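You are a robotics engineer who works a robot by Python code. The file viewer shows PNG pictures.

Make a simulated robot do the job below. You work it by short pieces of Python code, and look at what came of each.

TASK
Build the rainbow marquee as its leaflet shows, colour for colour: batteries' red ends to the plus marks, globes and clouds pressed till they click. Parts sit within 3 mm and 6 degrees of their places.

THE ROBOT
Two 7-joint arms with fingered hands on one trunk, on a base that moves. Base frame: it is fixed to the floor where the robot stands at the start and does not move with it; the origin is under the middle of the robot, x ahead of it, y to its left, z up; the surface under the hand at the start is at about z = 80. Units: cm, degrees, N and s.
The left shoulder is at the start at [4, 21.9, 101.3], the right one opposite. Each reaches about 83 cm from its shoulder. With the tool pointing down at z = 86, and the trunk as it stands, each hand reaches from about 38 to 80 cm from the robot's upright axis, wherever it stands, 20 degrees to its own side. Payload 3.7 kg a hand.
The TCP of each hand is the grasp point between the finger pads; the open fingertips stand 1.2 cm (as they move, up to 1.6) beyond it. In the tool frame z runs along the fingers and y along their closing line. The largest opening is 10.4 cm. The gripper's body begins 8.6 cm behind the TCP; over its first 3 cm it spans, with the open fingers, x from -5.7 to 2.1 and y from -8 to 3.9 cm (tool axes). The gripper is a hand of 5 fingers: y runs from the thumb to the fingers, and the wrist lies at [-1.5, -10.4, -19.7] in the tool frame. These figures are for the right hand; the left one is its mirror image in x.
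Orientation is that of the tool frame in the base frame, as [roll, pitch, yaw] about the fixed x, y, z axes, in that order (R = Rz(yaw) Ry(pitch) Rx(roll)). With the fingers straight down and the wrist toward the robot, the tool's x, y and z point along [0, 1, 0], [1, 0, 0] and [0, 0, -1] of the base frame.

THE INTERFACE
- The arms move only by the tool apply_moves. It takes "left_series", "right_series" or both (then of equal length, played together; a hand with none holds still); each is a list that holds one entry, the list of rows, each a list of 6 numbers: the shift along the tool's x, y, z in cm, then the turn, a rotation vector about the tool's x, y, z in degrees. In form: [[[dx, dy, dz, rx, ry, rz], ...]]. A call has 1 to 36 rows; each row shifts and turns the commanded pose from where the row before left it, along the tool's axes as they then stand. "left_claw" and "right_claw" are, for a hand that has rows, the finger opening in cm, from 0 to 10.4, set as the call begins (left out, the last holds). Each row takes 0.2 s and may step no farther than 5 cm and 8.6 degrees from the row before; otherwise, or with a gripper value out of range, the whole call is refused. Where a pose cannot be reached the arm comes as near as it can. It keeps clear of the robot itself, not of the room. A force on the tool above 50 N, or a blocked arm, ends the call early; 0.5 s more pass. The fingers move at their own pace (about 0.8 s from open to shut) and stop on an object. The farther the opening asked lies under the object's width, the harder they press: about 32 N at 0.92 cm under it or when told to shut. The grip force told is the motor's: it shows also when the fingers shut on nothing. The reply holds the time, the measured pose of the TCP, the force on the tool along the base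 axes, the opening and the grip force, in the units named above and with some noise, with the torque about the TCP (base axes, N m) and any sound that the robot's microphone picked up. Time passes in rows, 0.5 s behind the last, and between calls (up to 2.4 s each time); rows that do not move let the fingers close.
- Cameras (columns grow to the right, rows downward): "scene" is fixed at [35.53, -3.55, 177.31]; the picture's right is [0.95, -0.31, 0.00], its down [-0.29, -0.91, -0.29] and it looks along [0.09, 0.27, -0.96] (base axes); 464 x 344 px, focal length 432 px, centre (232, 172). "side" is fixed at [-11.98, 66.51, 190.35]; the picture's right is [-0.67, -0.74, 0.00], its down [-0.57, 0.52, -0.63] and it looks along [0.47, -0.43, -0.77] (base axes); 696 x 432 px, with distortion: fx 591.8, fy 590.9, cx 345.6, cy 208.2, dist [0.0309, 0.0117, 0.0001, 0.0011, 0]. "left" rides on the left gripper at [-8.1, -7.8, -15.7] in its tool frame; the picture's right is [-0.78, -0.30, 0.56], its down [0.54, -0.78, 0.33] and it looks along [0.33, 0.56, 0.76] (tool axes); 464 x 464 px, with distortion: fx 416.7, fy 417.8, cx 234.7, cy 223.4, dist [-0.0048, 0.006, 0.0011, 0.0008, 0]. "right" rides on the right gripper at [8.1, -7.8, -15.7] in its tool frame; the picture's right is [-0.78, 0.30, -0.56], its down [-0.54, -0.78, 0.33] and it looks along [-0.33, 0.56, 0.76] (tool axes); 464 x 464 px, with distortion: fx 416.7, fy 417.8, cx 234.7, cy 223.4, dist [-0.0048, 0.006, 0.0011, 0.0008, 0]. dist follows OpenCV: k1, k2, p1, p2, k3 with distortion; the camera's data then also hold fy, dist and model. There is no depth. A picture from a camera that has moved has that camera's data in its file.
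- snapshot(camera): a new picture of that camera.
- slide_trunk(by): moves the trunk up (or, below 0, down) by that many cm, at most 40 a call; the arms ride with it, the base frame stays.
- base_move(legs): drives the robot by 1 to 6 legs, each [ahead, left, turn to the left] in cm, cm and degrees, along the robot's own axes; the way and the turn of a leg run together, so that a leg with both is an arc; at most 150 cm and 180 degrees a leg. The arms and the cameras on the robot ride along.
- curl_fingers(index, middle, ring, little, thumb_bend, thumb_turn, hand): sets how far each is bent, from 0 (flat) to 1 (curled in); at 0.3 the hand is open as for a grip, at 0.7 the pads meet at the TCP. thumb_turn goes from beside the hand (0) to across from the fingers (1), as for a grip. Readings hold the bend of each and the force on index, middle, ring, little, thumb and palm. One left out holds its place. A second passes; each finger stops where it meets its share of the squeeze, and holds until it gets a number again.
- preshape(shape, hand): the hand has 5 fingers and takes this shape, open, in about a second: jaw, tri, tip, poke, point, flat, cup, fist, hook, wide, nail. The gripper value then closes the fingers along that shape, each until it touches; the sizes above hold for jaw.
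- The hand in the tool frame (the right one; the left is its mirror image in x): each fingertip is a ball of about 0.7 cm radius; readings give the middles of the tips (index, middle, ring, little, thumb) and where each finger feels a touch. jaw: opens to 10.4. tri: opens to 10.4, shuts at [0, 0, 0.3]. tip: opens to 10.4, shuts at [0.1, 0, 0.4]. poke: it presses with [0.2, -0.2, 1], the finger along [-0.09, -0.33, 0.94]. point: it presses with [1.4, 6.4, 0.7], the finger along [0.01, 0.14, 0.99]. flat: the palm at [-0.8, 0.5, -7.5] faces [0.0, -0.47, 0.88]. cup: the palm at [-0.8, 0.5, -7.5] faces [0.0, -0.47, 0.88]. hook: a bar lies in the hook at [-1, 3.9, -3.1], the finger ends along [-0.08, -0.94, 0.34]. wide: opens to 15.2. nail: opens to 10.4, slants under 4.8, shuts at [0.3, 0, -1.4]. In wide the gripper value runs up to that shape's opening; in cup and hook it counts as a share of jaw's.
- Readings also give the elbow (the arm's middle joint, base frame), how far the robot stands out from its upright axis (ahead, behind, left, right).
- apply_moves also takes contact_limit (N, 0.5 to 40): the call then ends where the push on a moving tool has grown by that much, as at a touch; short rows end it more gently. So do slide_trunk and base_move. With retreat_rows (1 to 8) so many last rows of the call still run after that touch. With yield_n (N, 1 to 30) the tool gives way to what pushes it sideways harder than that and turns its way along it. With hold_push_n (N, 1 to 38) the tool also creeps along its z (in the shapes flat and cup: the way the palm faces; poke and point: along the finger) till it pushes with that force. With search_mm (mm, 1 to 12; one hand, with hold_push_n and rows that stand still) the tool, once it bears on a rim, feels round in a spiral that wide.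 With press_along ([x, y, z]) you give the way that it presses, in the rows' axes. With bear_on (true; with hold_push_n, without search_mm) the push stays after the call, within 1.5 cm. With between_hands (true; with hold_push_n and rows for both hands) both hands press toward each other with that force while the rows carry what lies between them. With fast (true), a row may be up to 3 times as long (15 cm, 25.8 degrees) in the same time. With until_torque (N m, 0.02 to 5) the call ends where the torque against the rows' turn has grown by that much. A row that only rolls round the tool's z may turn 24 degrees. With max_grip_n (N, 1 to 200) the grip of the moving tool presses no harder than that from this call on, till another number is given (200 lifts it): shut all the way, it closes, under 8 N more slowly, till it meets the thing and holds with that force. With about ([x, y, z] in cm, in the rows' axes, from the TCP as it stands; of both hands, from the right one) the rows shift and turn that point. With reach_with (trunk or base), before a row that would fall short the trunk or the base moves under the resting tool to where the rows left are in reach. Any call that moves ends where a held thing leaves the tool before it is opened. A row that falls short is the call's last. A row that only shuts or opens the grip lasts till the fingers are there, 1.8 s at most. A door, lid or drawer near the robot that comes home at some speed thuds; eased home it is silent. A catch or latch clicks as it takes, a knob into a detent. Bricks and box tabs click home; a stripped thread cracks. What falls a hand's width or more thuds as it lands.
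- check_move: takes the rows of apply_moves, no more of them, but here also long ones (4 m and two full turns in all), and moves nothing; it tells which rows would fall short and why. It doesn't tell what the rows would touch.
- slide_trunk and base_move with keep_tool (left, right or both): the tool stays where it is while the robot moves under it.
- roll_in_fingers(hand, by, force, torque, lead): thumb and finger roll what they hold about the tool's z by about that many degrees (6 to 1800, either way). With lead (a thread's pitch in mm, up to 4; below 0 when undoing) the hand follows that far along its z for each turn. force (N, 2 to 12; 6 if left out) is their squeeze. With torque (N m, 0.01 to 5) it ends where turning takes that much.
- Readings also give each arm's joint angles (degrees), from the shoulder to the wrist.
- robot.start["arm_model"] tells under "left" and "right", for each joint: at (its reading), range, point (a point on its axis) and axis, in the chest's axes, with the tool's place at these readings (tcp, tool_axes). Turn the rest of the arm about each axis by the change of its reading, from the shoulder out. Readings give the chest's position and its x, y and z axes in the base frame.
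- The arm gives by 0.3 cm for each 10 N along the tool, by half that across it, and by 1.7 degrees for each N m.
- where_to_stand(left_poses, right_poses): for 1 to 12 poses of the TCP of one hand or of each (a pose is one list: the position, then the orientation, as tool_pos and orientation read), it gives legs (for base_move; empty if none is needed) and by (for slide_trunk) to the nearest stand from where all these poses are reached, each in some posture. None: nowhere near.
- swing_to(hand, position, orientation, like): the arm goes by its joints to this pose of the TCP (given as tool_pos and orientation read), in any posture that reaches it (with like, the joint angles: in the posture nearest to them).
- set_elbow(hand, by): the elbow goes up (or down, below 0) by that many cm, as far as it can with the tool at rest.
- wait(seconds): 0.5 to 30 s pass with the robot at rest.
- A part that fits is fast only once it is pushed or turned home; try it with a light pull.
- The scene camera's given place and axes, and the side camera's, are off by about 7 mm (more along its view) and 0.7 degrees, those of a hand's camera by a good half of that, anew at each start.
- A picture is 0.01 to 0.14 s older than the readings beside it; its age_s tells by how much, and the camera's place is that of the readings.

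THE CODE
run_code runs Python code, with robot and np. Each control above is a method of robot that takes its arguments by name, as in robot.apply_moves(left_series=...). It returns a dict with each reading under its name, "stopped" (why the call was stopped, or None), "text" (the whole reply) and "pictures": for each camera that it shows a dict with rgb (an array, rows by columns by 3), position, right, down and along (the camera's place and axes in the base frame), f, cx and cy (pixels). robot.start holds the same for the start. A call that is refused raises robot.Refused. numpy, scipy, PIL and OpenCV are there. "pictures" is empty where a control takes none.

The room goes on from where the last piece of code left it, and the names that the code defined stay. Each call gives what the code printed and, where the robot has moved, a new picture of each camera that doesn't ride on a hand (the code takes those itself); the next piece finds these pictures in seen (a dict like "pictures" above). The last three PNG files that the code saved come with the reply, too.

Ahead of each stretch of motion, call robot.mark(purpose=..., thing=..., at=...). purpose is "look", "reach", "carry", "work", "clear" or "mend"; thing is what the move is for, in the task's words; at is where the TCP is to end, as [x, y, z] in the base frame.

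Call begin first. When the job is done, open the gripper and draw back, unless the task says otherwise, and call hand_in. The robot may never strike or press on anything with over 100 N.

Request:
begin()

```text
The code runs in /workdir/runs/start0.
time_s: 0.0
left_tool_pos: [36.9, 34.83, 105.4]
left_orientation: [-179.9, 0.0, 90.1]
left_ft_force: [-0.3, -0.6, -0.2]
left_wrist_torque: [0.04, -0.04, -0.01]
left_width: 10.39
left_grip_force: 0.0
left_shape: jaw
left_bend: [0.3, 0.3, 0.3, 0.3, 0.3, 0.97]
left_finger forces: [0.0, 0.0, 0.1, 0.1, 0.1, 0.0]
left_fingertips: [[-0.6, 5.79, 0.33], [1.08, 5.86, 0.43], [2.79, 5.95, -0.06], [4.18, 5.71, -1.85], [-0.04, -5.88, 0.16]]
left_joint angles: [86.0, 69.2, -29.1, 116.3, 86.8, -115.3, 38.9]
left_elbow: [16.2, 50.94, 102.3]
right_tool_pos: [54.34, -7.33, 109.11]
right_orientation: [-179.9, -0.1, 90.0]
right_ft_force: [-0.5, -0.3, 0.0]
right_wrist_torque: [-0.02, 0.02, -0.01]
right_width: 10.34
right_grip_force: 0.0
right_shape: jaw
right_bend: [0.3, 0.3, 0.3, 0.3, 0.3, 0.97]
right_finger forces: [0.0, 0.1, 0.0, 0.0, 0.0, 0.0]
right_fingertips: [[0.63, 5.76, 0.29], [-1.16, 5.93, 0.41], [-2.68, 5.91, -0.06], [-4.36, 5.65, -1.82], [0.0, -5.97, 0.2]]
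right_joint angles: [108.5, 18.3, -63.0, 77.3, -112.4, 105.5, -128.2]
right_elbow: [32.79, -30.25, 111.83]
trunk travel left (down, up): [-25.0, 22.1]
robot x, y, heading: [-0.19, -0.16, -0.1]
stands out: [62.0, 41.9, 59.0, 37.8]
chest position: [0.06, 0.19, 101.3]
chest axes: [[1.0, 0.0, -0.0013], [0.0, 1.0, -0.0014], [0.0013, 0.0014, 1.0]]
at 0 s; pictures: scene, side
```

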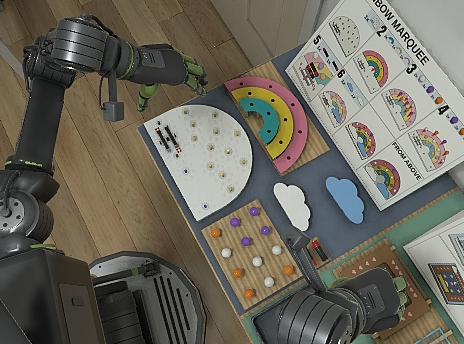

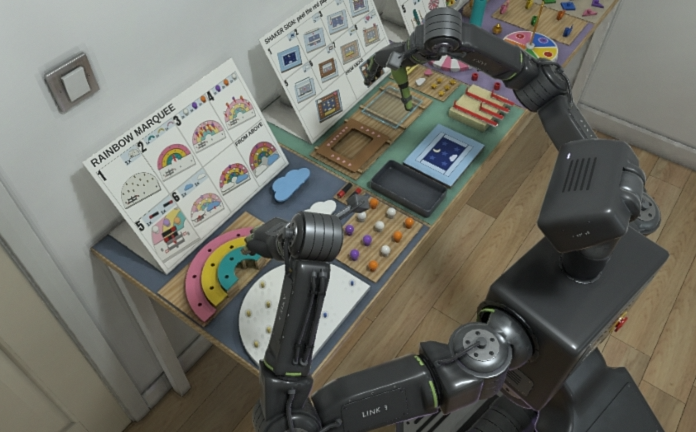

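```python
import cv2, json
from PIL import Image
print(robot.start.keys())
print(robot.start['arm_model'])
def save(img,name,scale=1,box=None):
    if box is not None:
        x0,y0,x1,y1=box; img=img[y0:y1,x0:x1]
    im=cv2.resize(np.ascontiguousarray(img),None,fx=scale,fy=scale,interpolation=cv2.INTER_CUBIC)
    Image.fromarray(im).save(name)
P={}
for c in ['scene','side','left','right']:
    r=robot.snapshot(camera=c); P[c]=r['pictures'][c]
    print(c,{k:v for k,v in P[c].items() if k!='rgb'})
save(P['scene']['rgb'],'a.png',3)
save(P['left']['rgb'],'b.png',2)
save(P['right']['rgb'],'c.png',2)
```

```text
dict_keys(['stopped', 'text', 'time_s', 'left_tool_pos', 'left_orientation', 'left_ft_force', 'left_wrist_torque', 'left_width', 'left_grip_force', 'left_shape', 'left_bend', 'left_finger forces', 'left_fingertips', 'left_joint angles', 'left_elbow', 'right_tool_pos', 'right_orientation', 'right_ft_force', 'right_wrist_torque', 'right_width', 'right_grip_force', 'right_shape', 'right_bend', 'right_finger forces', 'right_fingertips', 'right_joint angles', 'right_elbow', 'trunk travel left (down, up)', 'robot x, y, heading', 'stands out', 'chest position', 'chest axes', 'pictures', 'arm_model'])
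{'left': {'at': [85.97, 69.21, -29.09, 116.26, 86.85, -115.25, 38.92], 'range': [[-66.0, 170.0], [-23.0, 147.0], [-147.0, 147.0], [2.0, 144.0], [-164.0, 164.0], [-115.0, 115.0], [-172.0, 172.0]], 'point': [[3.87, 14.92, 0.09], [3.87, 21.77, 0.09], [7.24, 30.67, -0.13], [16.13, 51.08, 1.04], [20.07, 47.26, 8.9], [26.12, 35.92, 24.1], [29.44, 35.93, 19.72]], 'axis': [[0.0, -1.0, -0.0014], [0.069, -0.0014, 0.9976], [-0.3542, -0.9349, 0.0232], [0.7815, -0.3095, -0.5418], [-0.304, 0.5695, -0.7637], [-0.5011, -0.7773, -0.3803], [-0.6031, -0.0014, 0.7976]], 'slides': [False, False, False, False, False, False, False], 'tcp': [36.59, 34.46, 4.39], 'tool_axes': [[0.0, 1.0, 0.0018], [1.0, 0.0, 0.0016], [0.0016, 0.0018, -1.0]]}, 'right': {'at': [108.5, 18.29, -63.04, 77.31, -112.43, 105.46, -128.24], 'range': [[-66.0, 170.0], [-23.0, 147.0], [-147.0, 147.0], [2.0, 144.0], [-164.0, 164.0], [-115.0, 115.0], [-172.0, 172.0]], 'point': [[3.87, -15.21, 0.04], [3.87, -22.06, 0.03], [12.43, -25.05, 2.91], [32.66, -30.33, 10.65], [37.32, -24.24, 16.39], [43.6, -9.19, 27.81], [46.91, -9.18, 23.42]], 'axis': [[0.0, -1.0, -0.0014], [0.3186, 0.0013, -0.9479], [0.9, -0.3143, 0.3021], [-0.4189, -0.4315, 0.799], [0.3155, 0.7559, 0.5737], [-0.6272, 0.6198, -0.4716], [0.6022, 0.0019, -0.7983]], 'slides': [False, False, False, False, False, False, False], 'tcp': [54.05, -7.64, 8.1], 'tool_axes': [[-0.0004, 1.0, 0.0022], [1.0, 0.0004, 0.0005], [0.0005, 0.0022, -1.0]]}}
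scene {'position': array([ 35.53,  -3.55, 177.31]), 'right': array([ 0.9523, -0.3051,  0.    ]), 'down': array([-0.2922, -0.9118, -0.2887]), 'along': array([ 0.0881,  0.2749, -0.9574]), 'f': 432.3, 'cx': 232.0, 'cy': 172.0, 'age_s': 0.047}
side {'position': array([-11.98,  66.51, 190.35]), 'right': array([-0.673 , -0.7397,  0.    ]), 'down': array([-0.5716,  0.5201, -0.6346]), 'along': array([ 0.4694, -0.4271, -0.7728]), 'f': 591.8, 'cx': 345.6, 'cy': 208.2, 'fy': 590.9, 'dist': array([0.0309, 0.0117, 0.0001, 0.0011, 0.    ]), 'model': 'radial', 'age_s': 0.041}
left {'position': array([ 28.93,  26.63, 121.3 ]), 'right': array([-0.2955, -0.7761, -0.557 ]), 'down': array([-0.7775,  0.5343, -0.3318]), 'along': array([ 0.5551,  0.335 , -0.7613]), 'f': 416.7, 'cx': 234.7, 'cy': 223.4, 'fy': 417.8, 'dist': array([-0.0048,  0.006 ,  0.0011,  0.0008,  0.    ]), 'model': 'radial', 'age_s': 0.056}
right {'position': array([ 46.67,   0.72, 124.78]), 'right': array([ 0.2982, -0.7755,  0.5565]), 'down': array([-0.7776, -0.5355, -0.3295]), 'along': array([ 0.5535, -0.3345, -0.7627]), 'f': 416.7, 'cx': 234.7, 'cy': 223.4, 'fy': 417.8, 'dist': array([-0.0048,  0.006 ,  0.0011,  0.0008,  0.    ]), 'model': 'radial', 'age_s': 0.037}
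at 0 s; pictures: a.png, b.png, c.png
```

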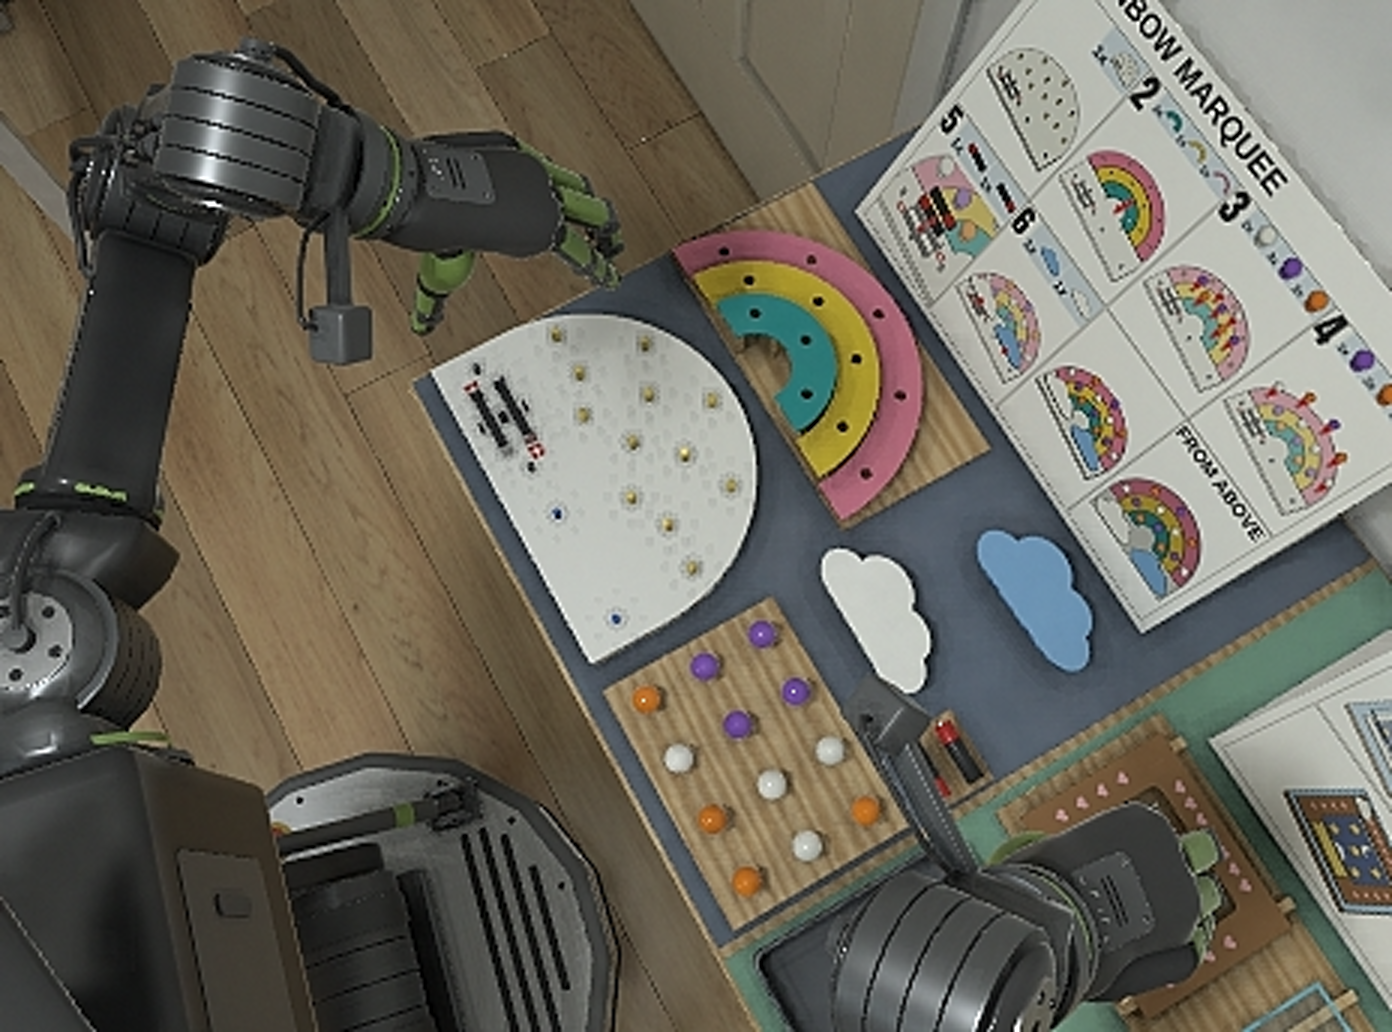

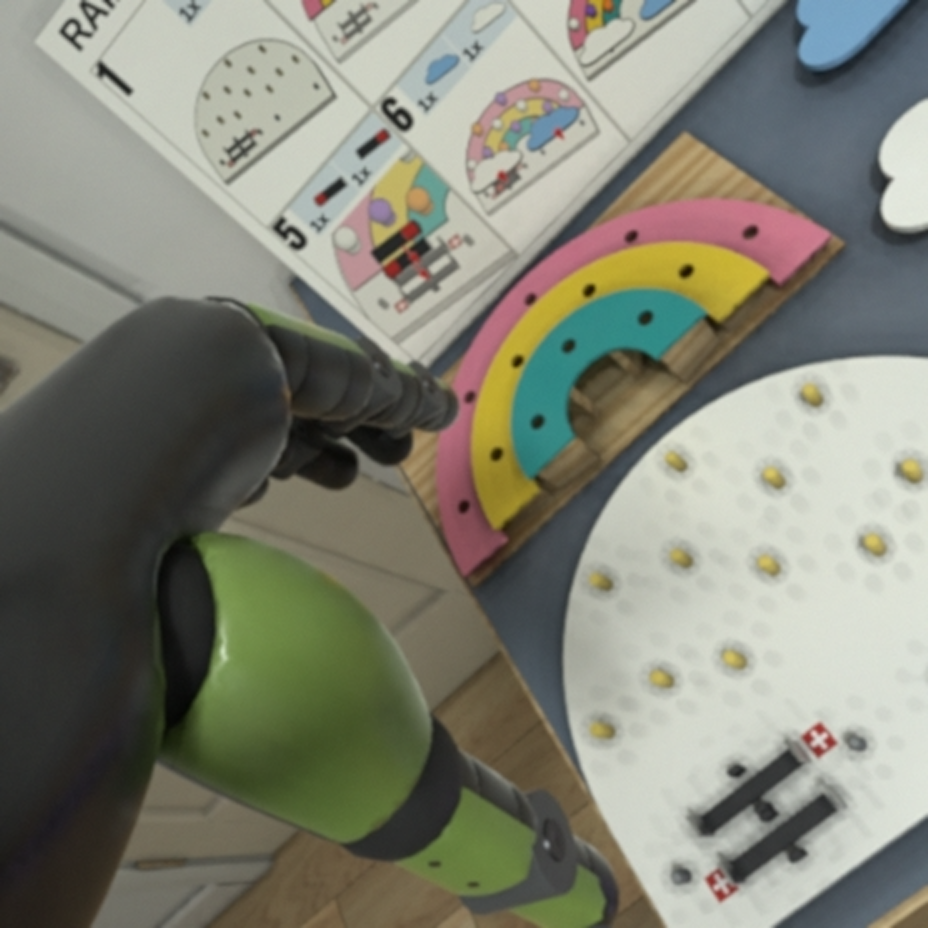

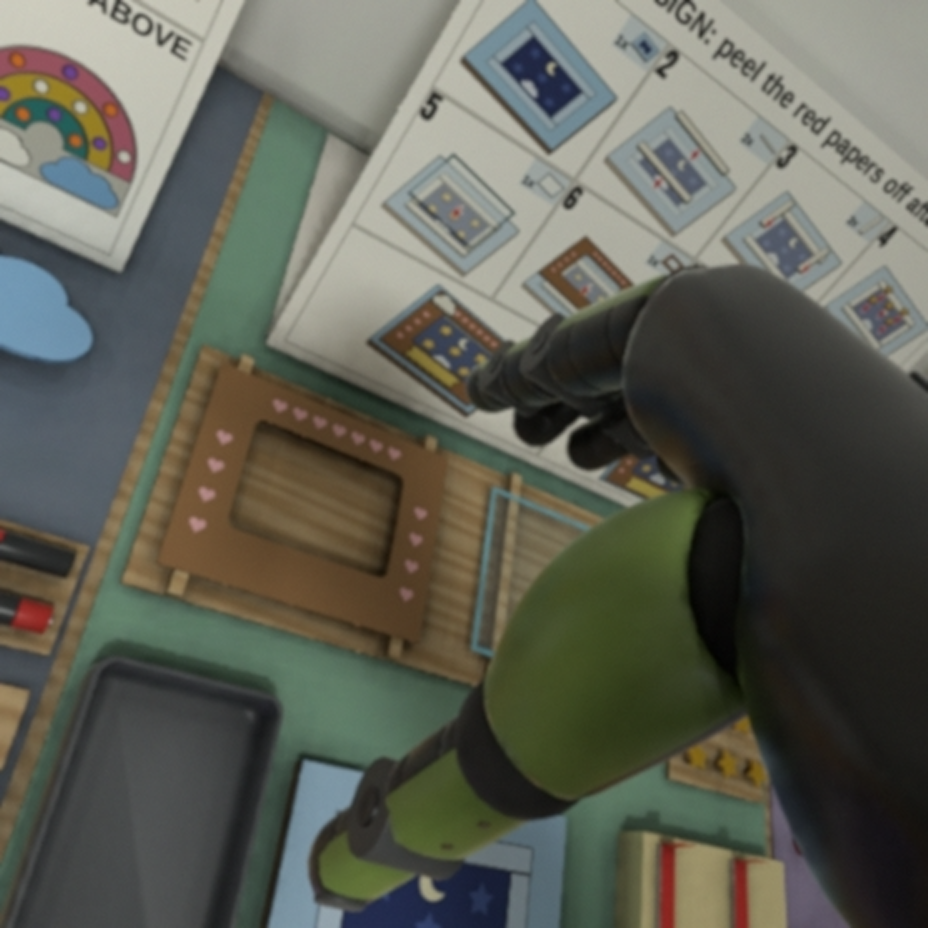

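```python
def snap(c,n=1):
    ims=[];
    for i in range(n):
        r=robot.snapshot(camera=c); p=r['pictures'][c]; ims.append(p['rgb'].astype(np.float32))
    p=dict(p); p['rgb']=np.clip(np.mean(ims,0)+0.5,0,255).astype(np.uint8); p['rgbf']=np.mean(ims,0)
    return p
for c in ['scene','side','left','right']:
    P[c]=snap(c,8)
P0=dict(P)
save(P['scene']['rgb'],'a.png',7,(280,0,464,215))
save(P['side']['rgb'],'b.png',6,(80,50,300,280))
save(P['left']['rgb'],'c.png',5,(90,0,400,190))
```

```text
at 0 s; pictures: a.png, b.png, c.png
```

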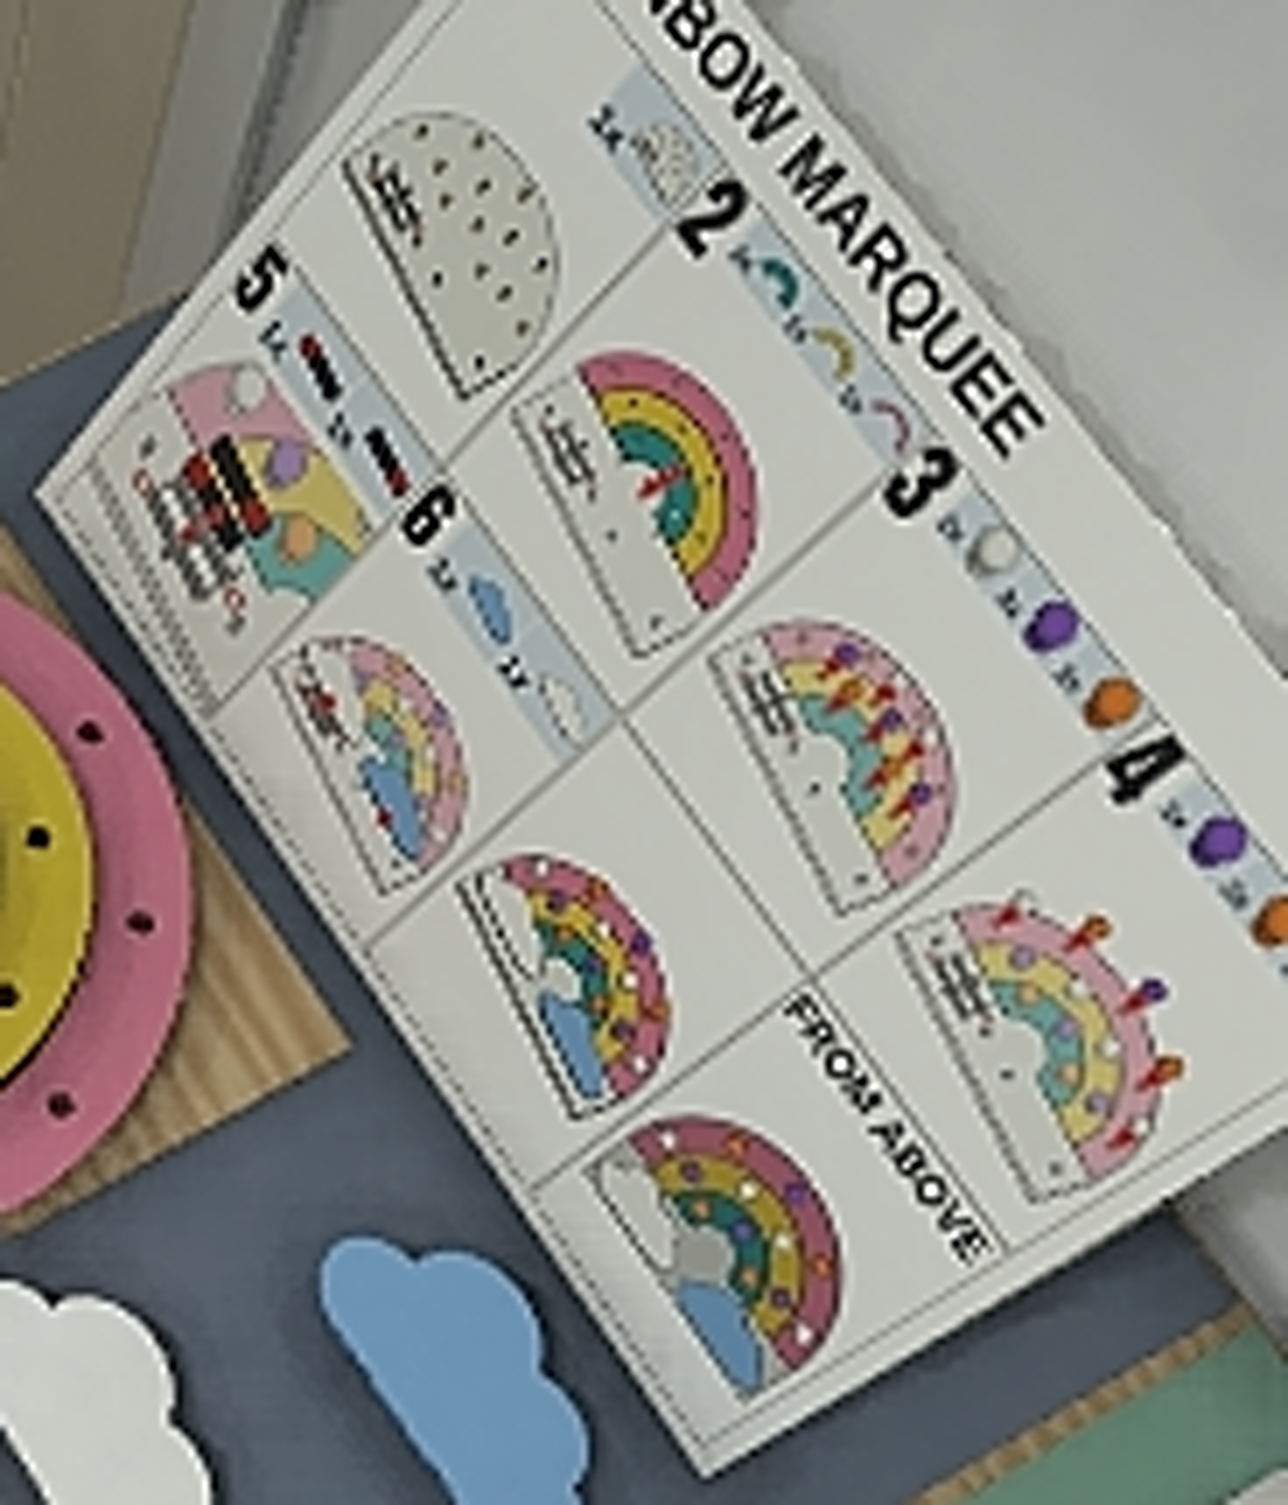

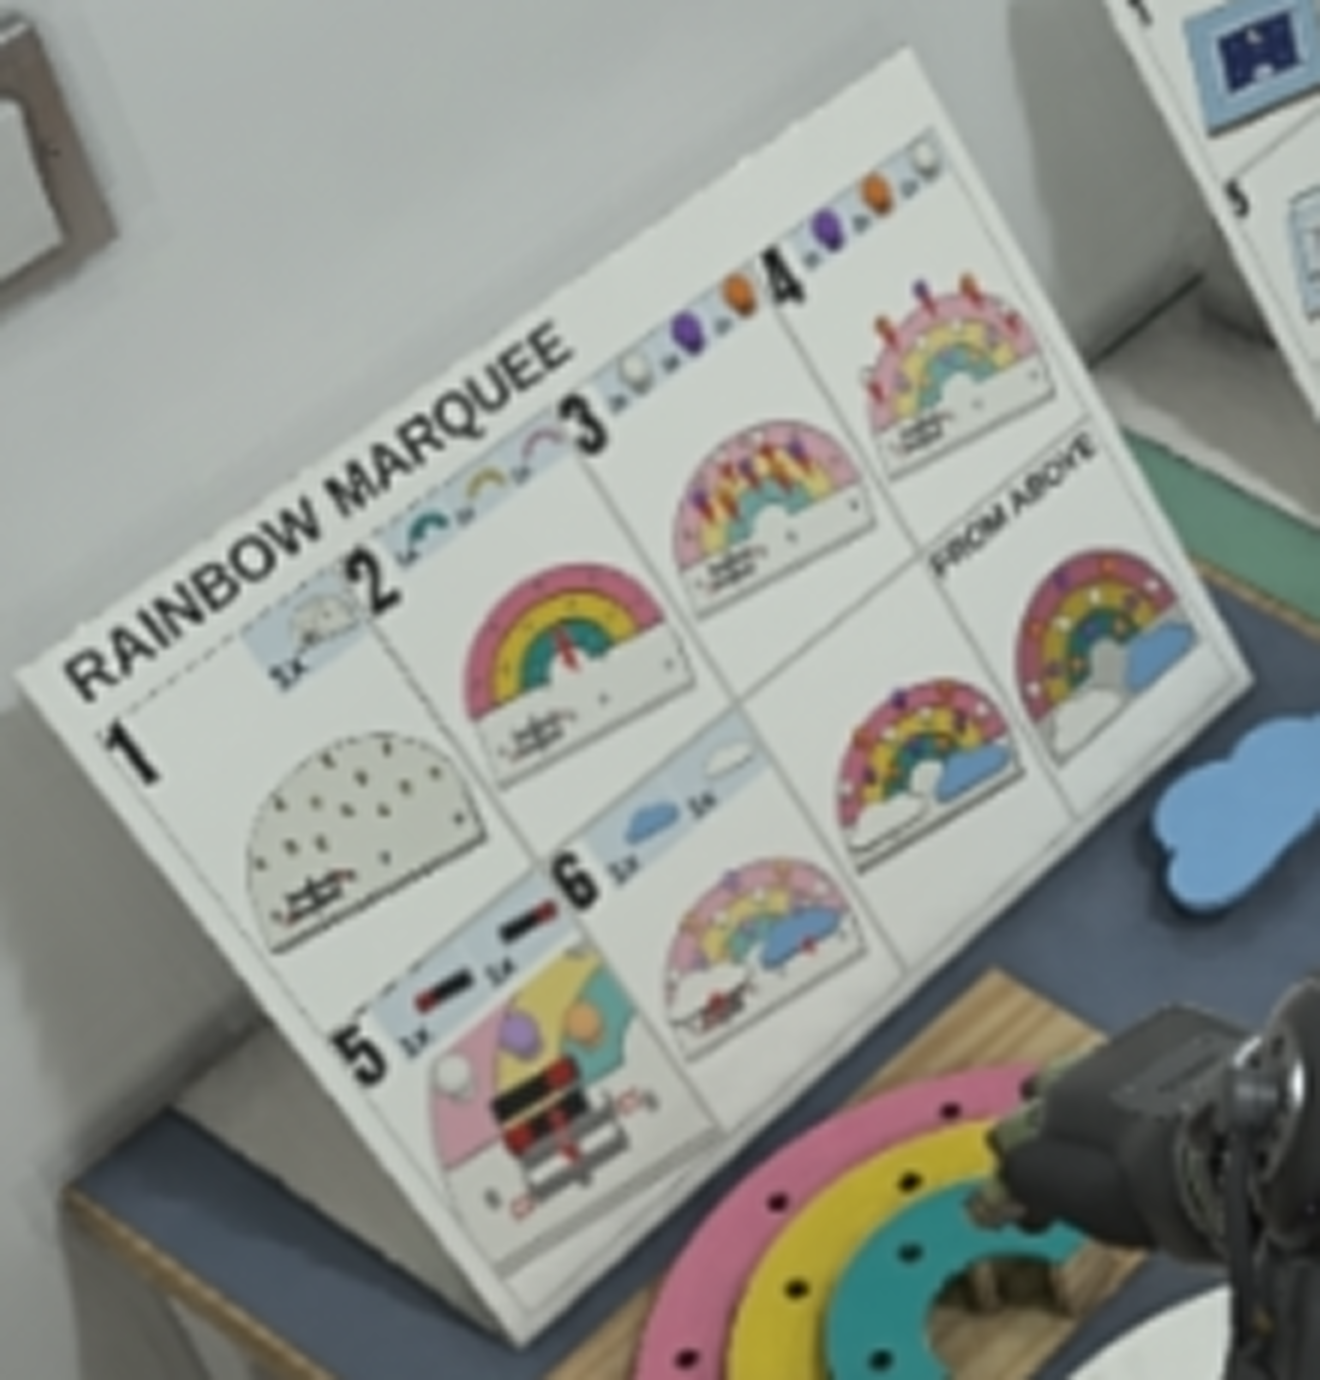

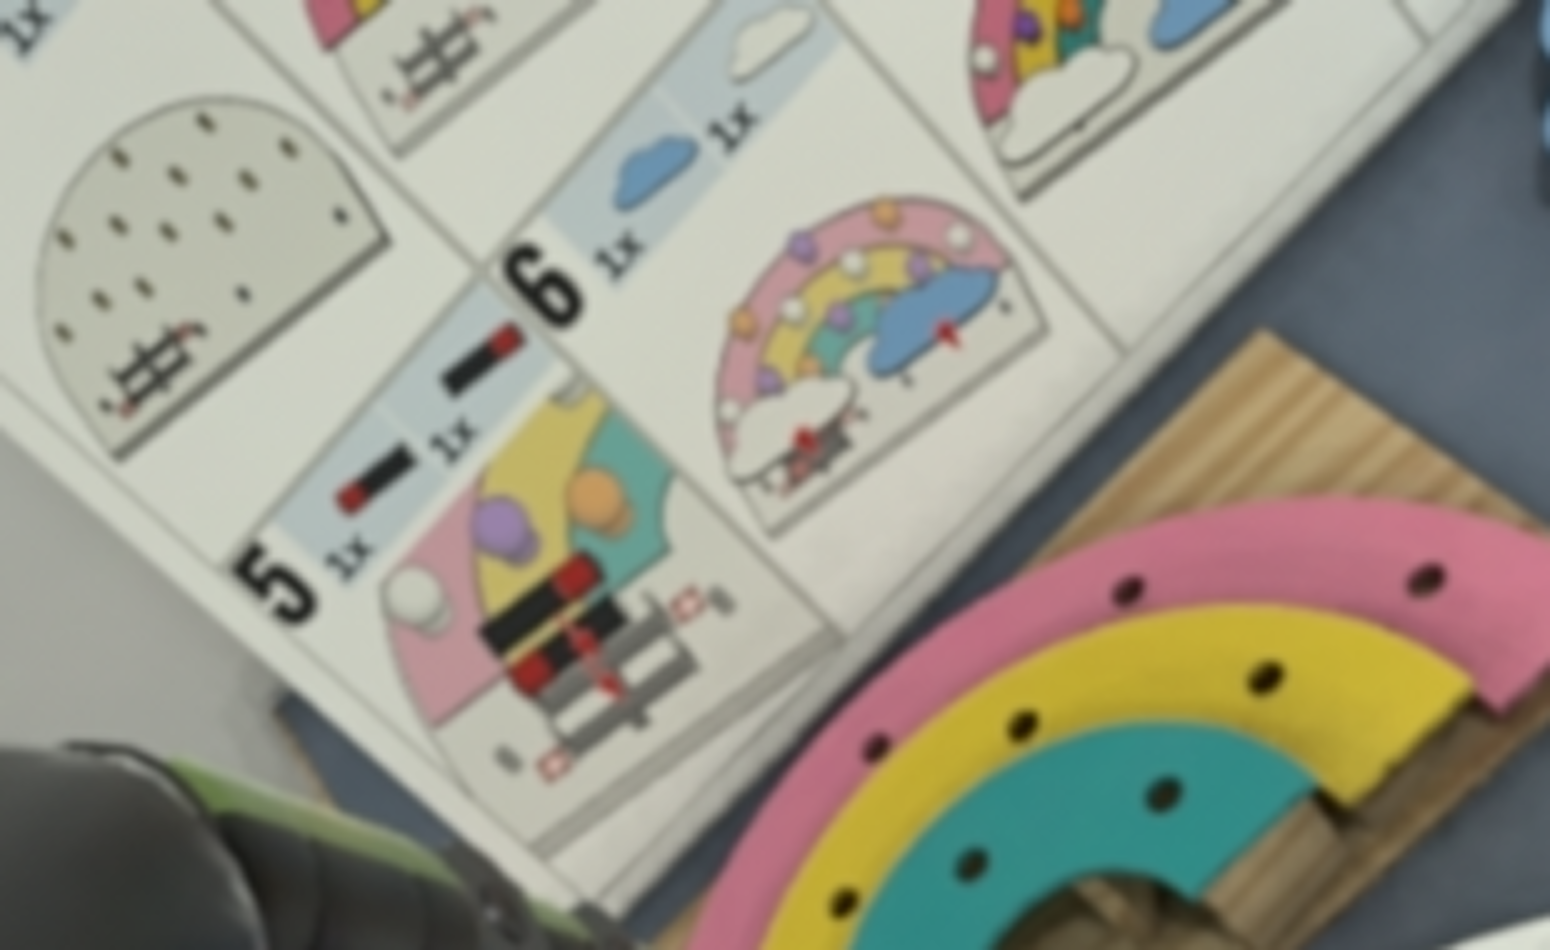

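```python
save(P['scene']['rgb'],'a.png',7,(130,55,340,230))
save(P['left']['rgb'],'b.png',5,(190,50,464,320))
save(P['side']['rgb'],'c.png',6,(170,150,430,380))
```

```text
at 0 s; pictures: a.png, b.png, c.png
```

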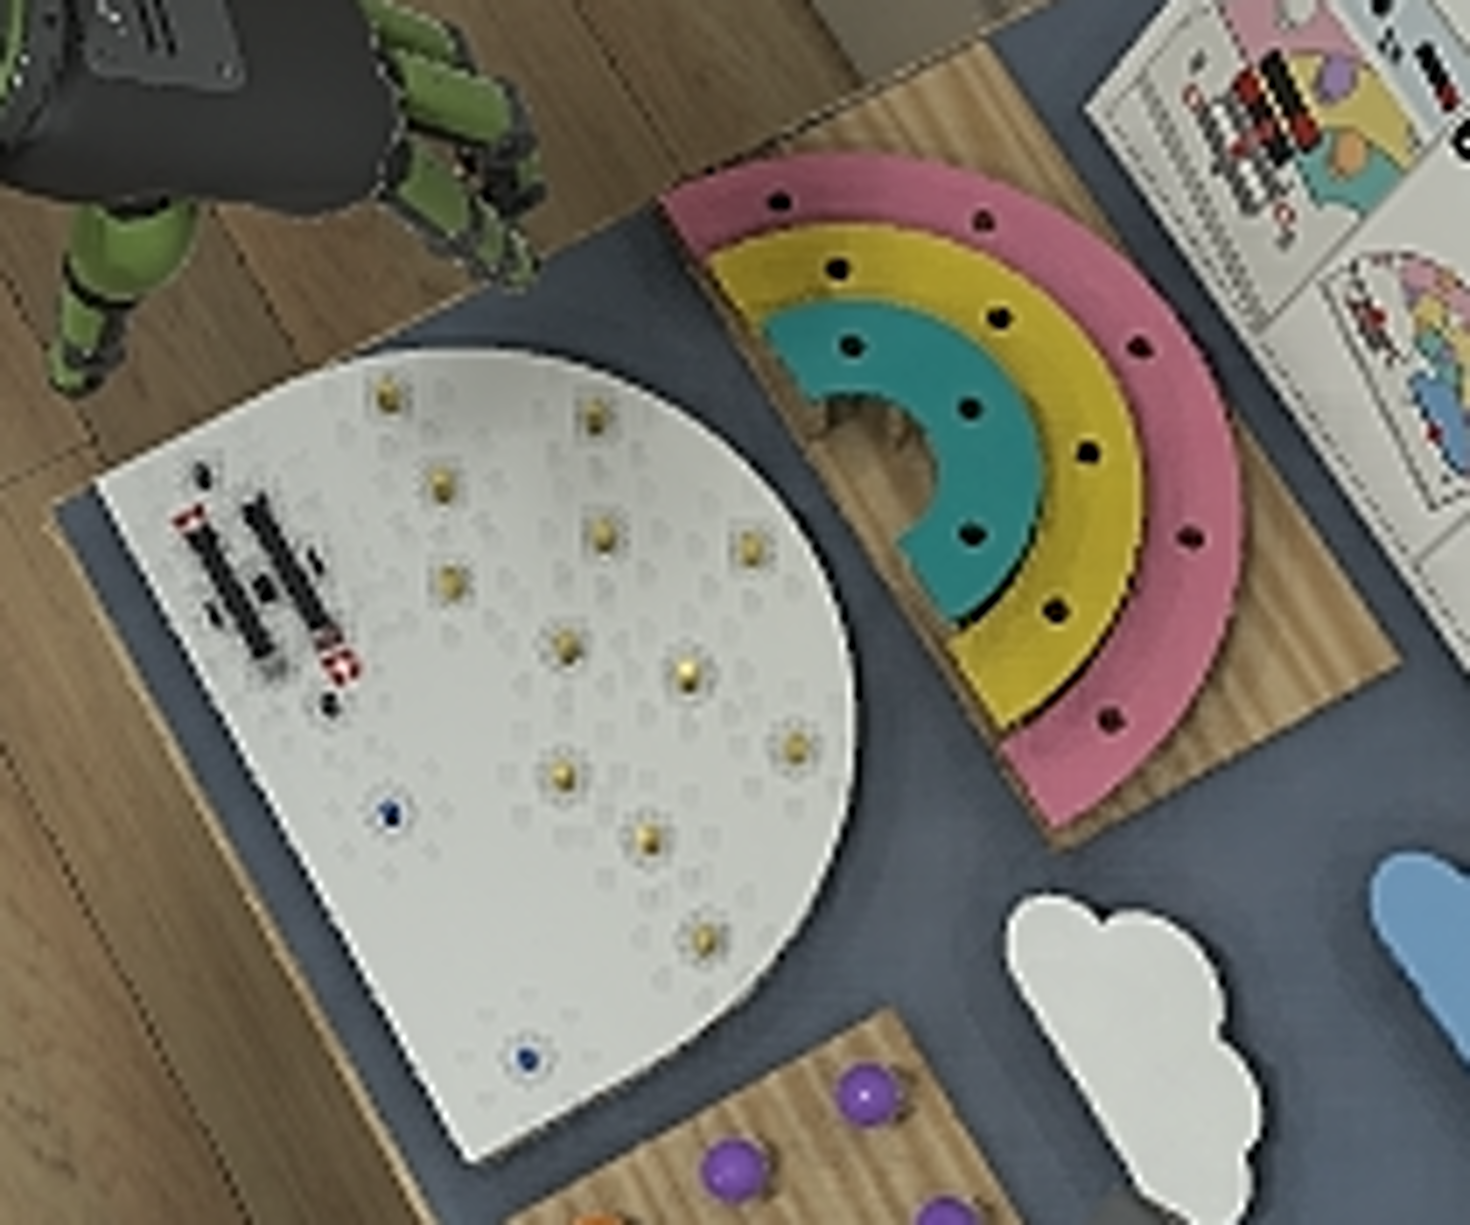

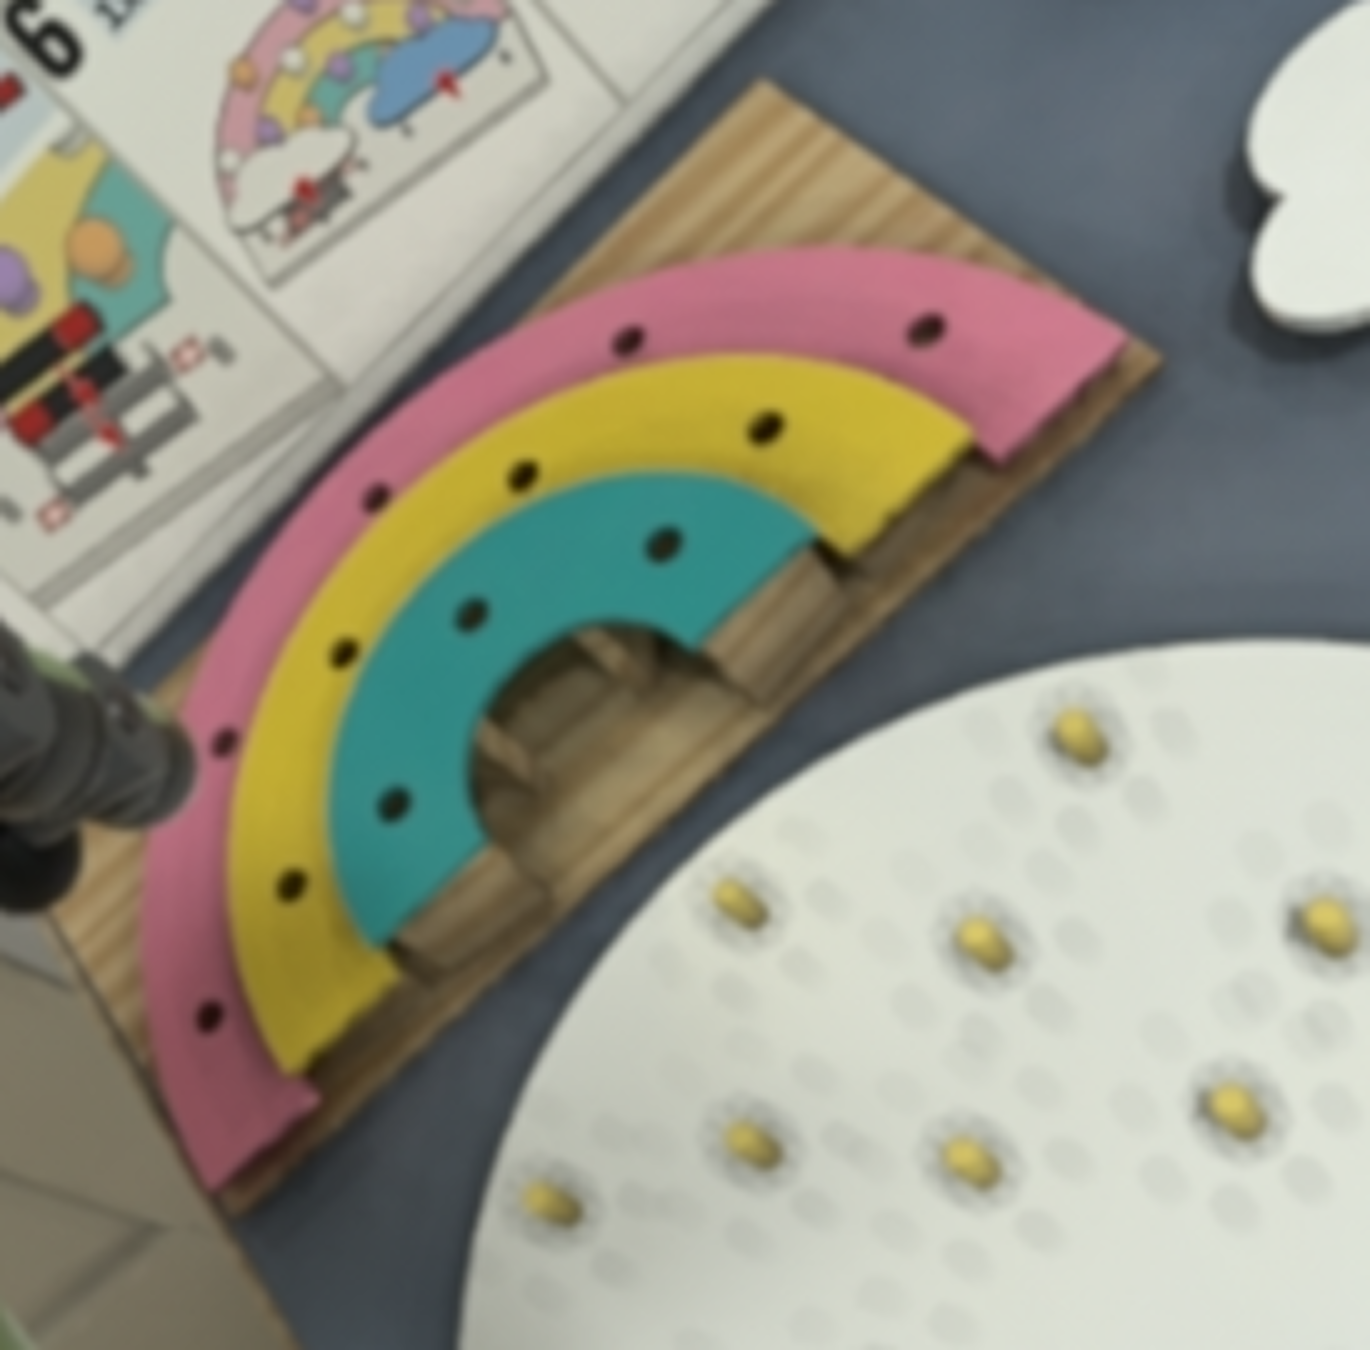

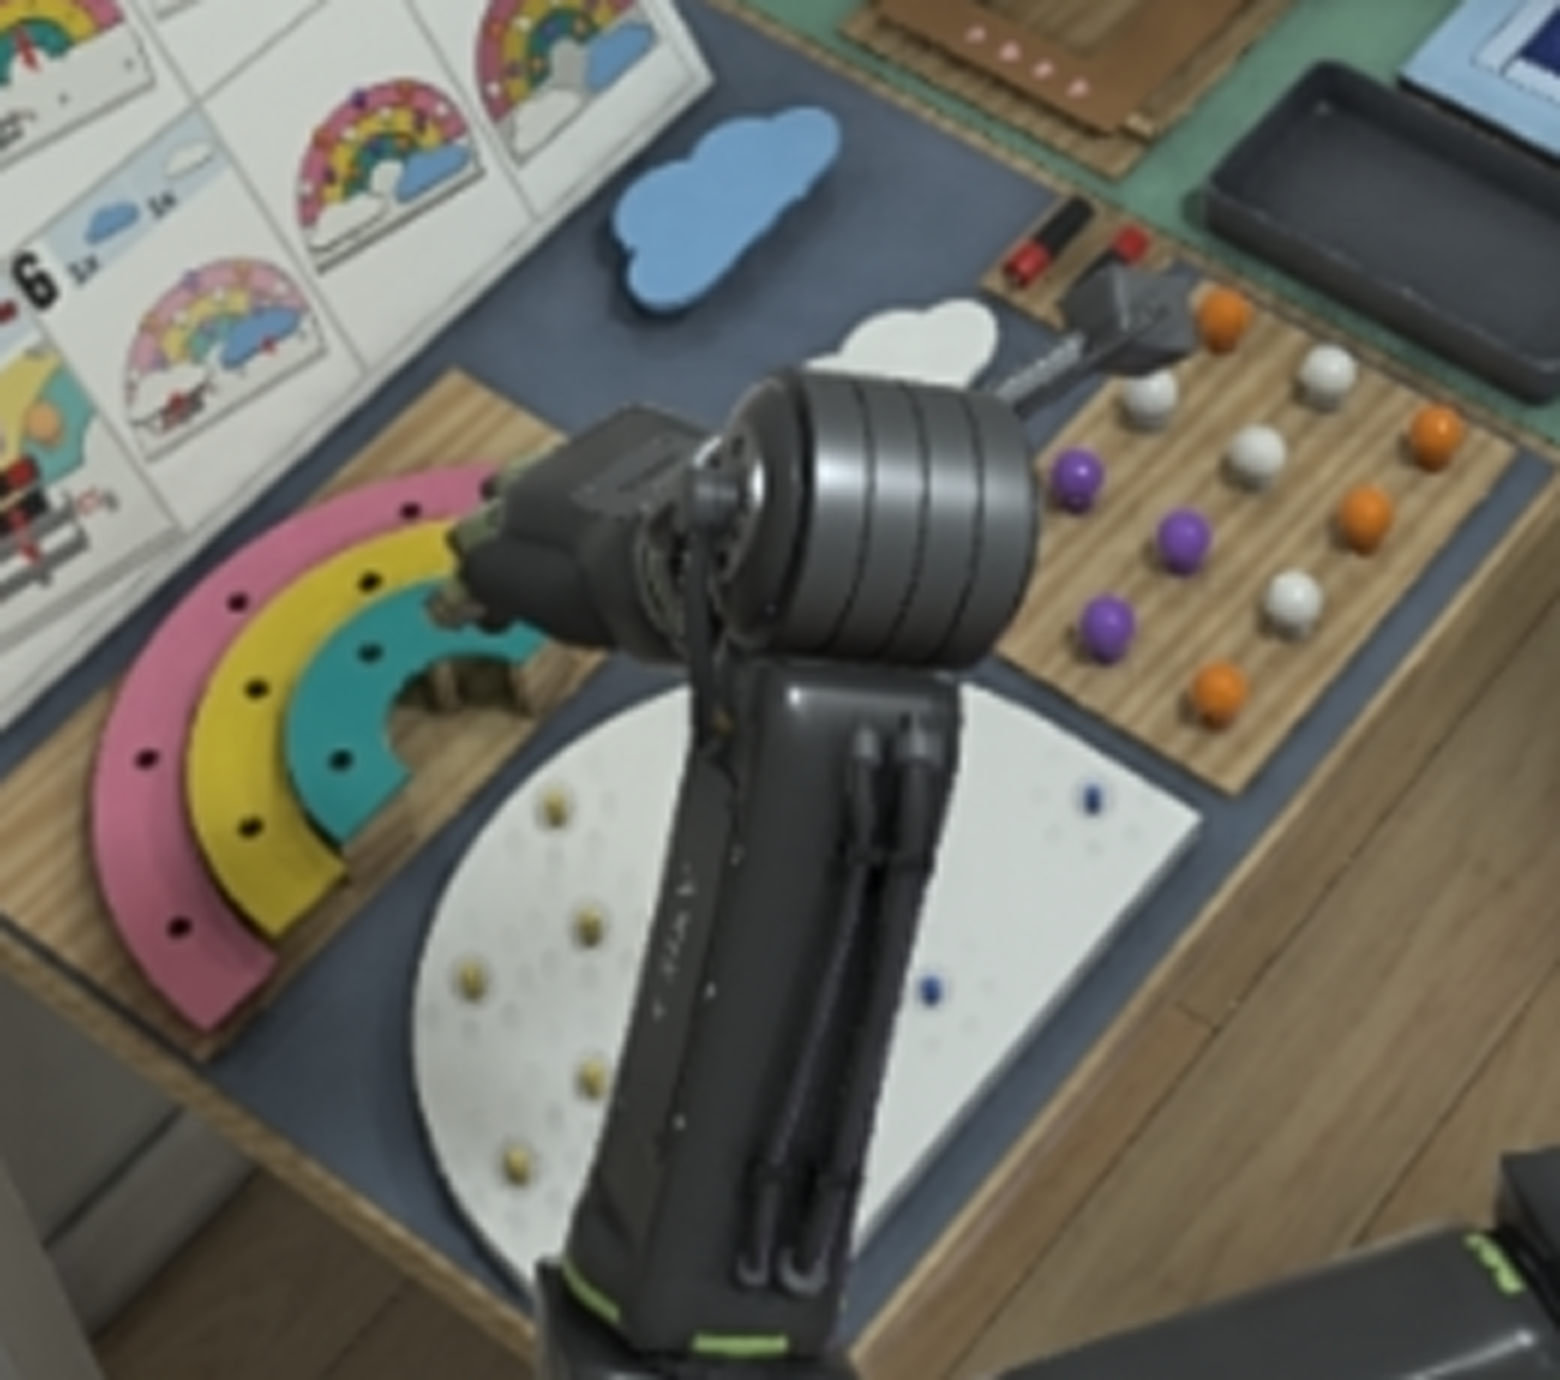

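```python
save(P['scene']['rgb'],'a.png',7,(190,165,380,320))
save(P['left']['rgb'],'b.png',5,(264,160,464,464))
save(P['right']['rgb'],'c.png',4,(0,0,200,400))
```

```text
at 0 s; pictures: a.png, b.png, c.png
```

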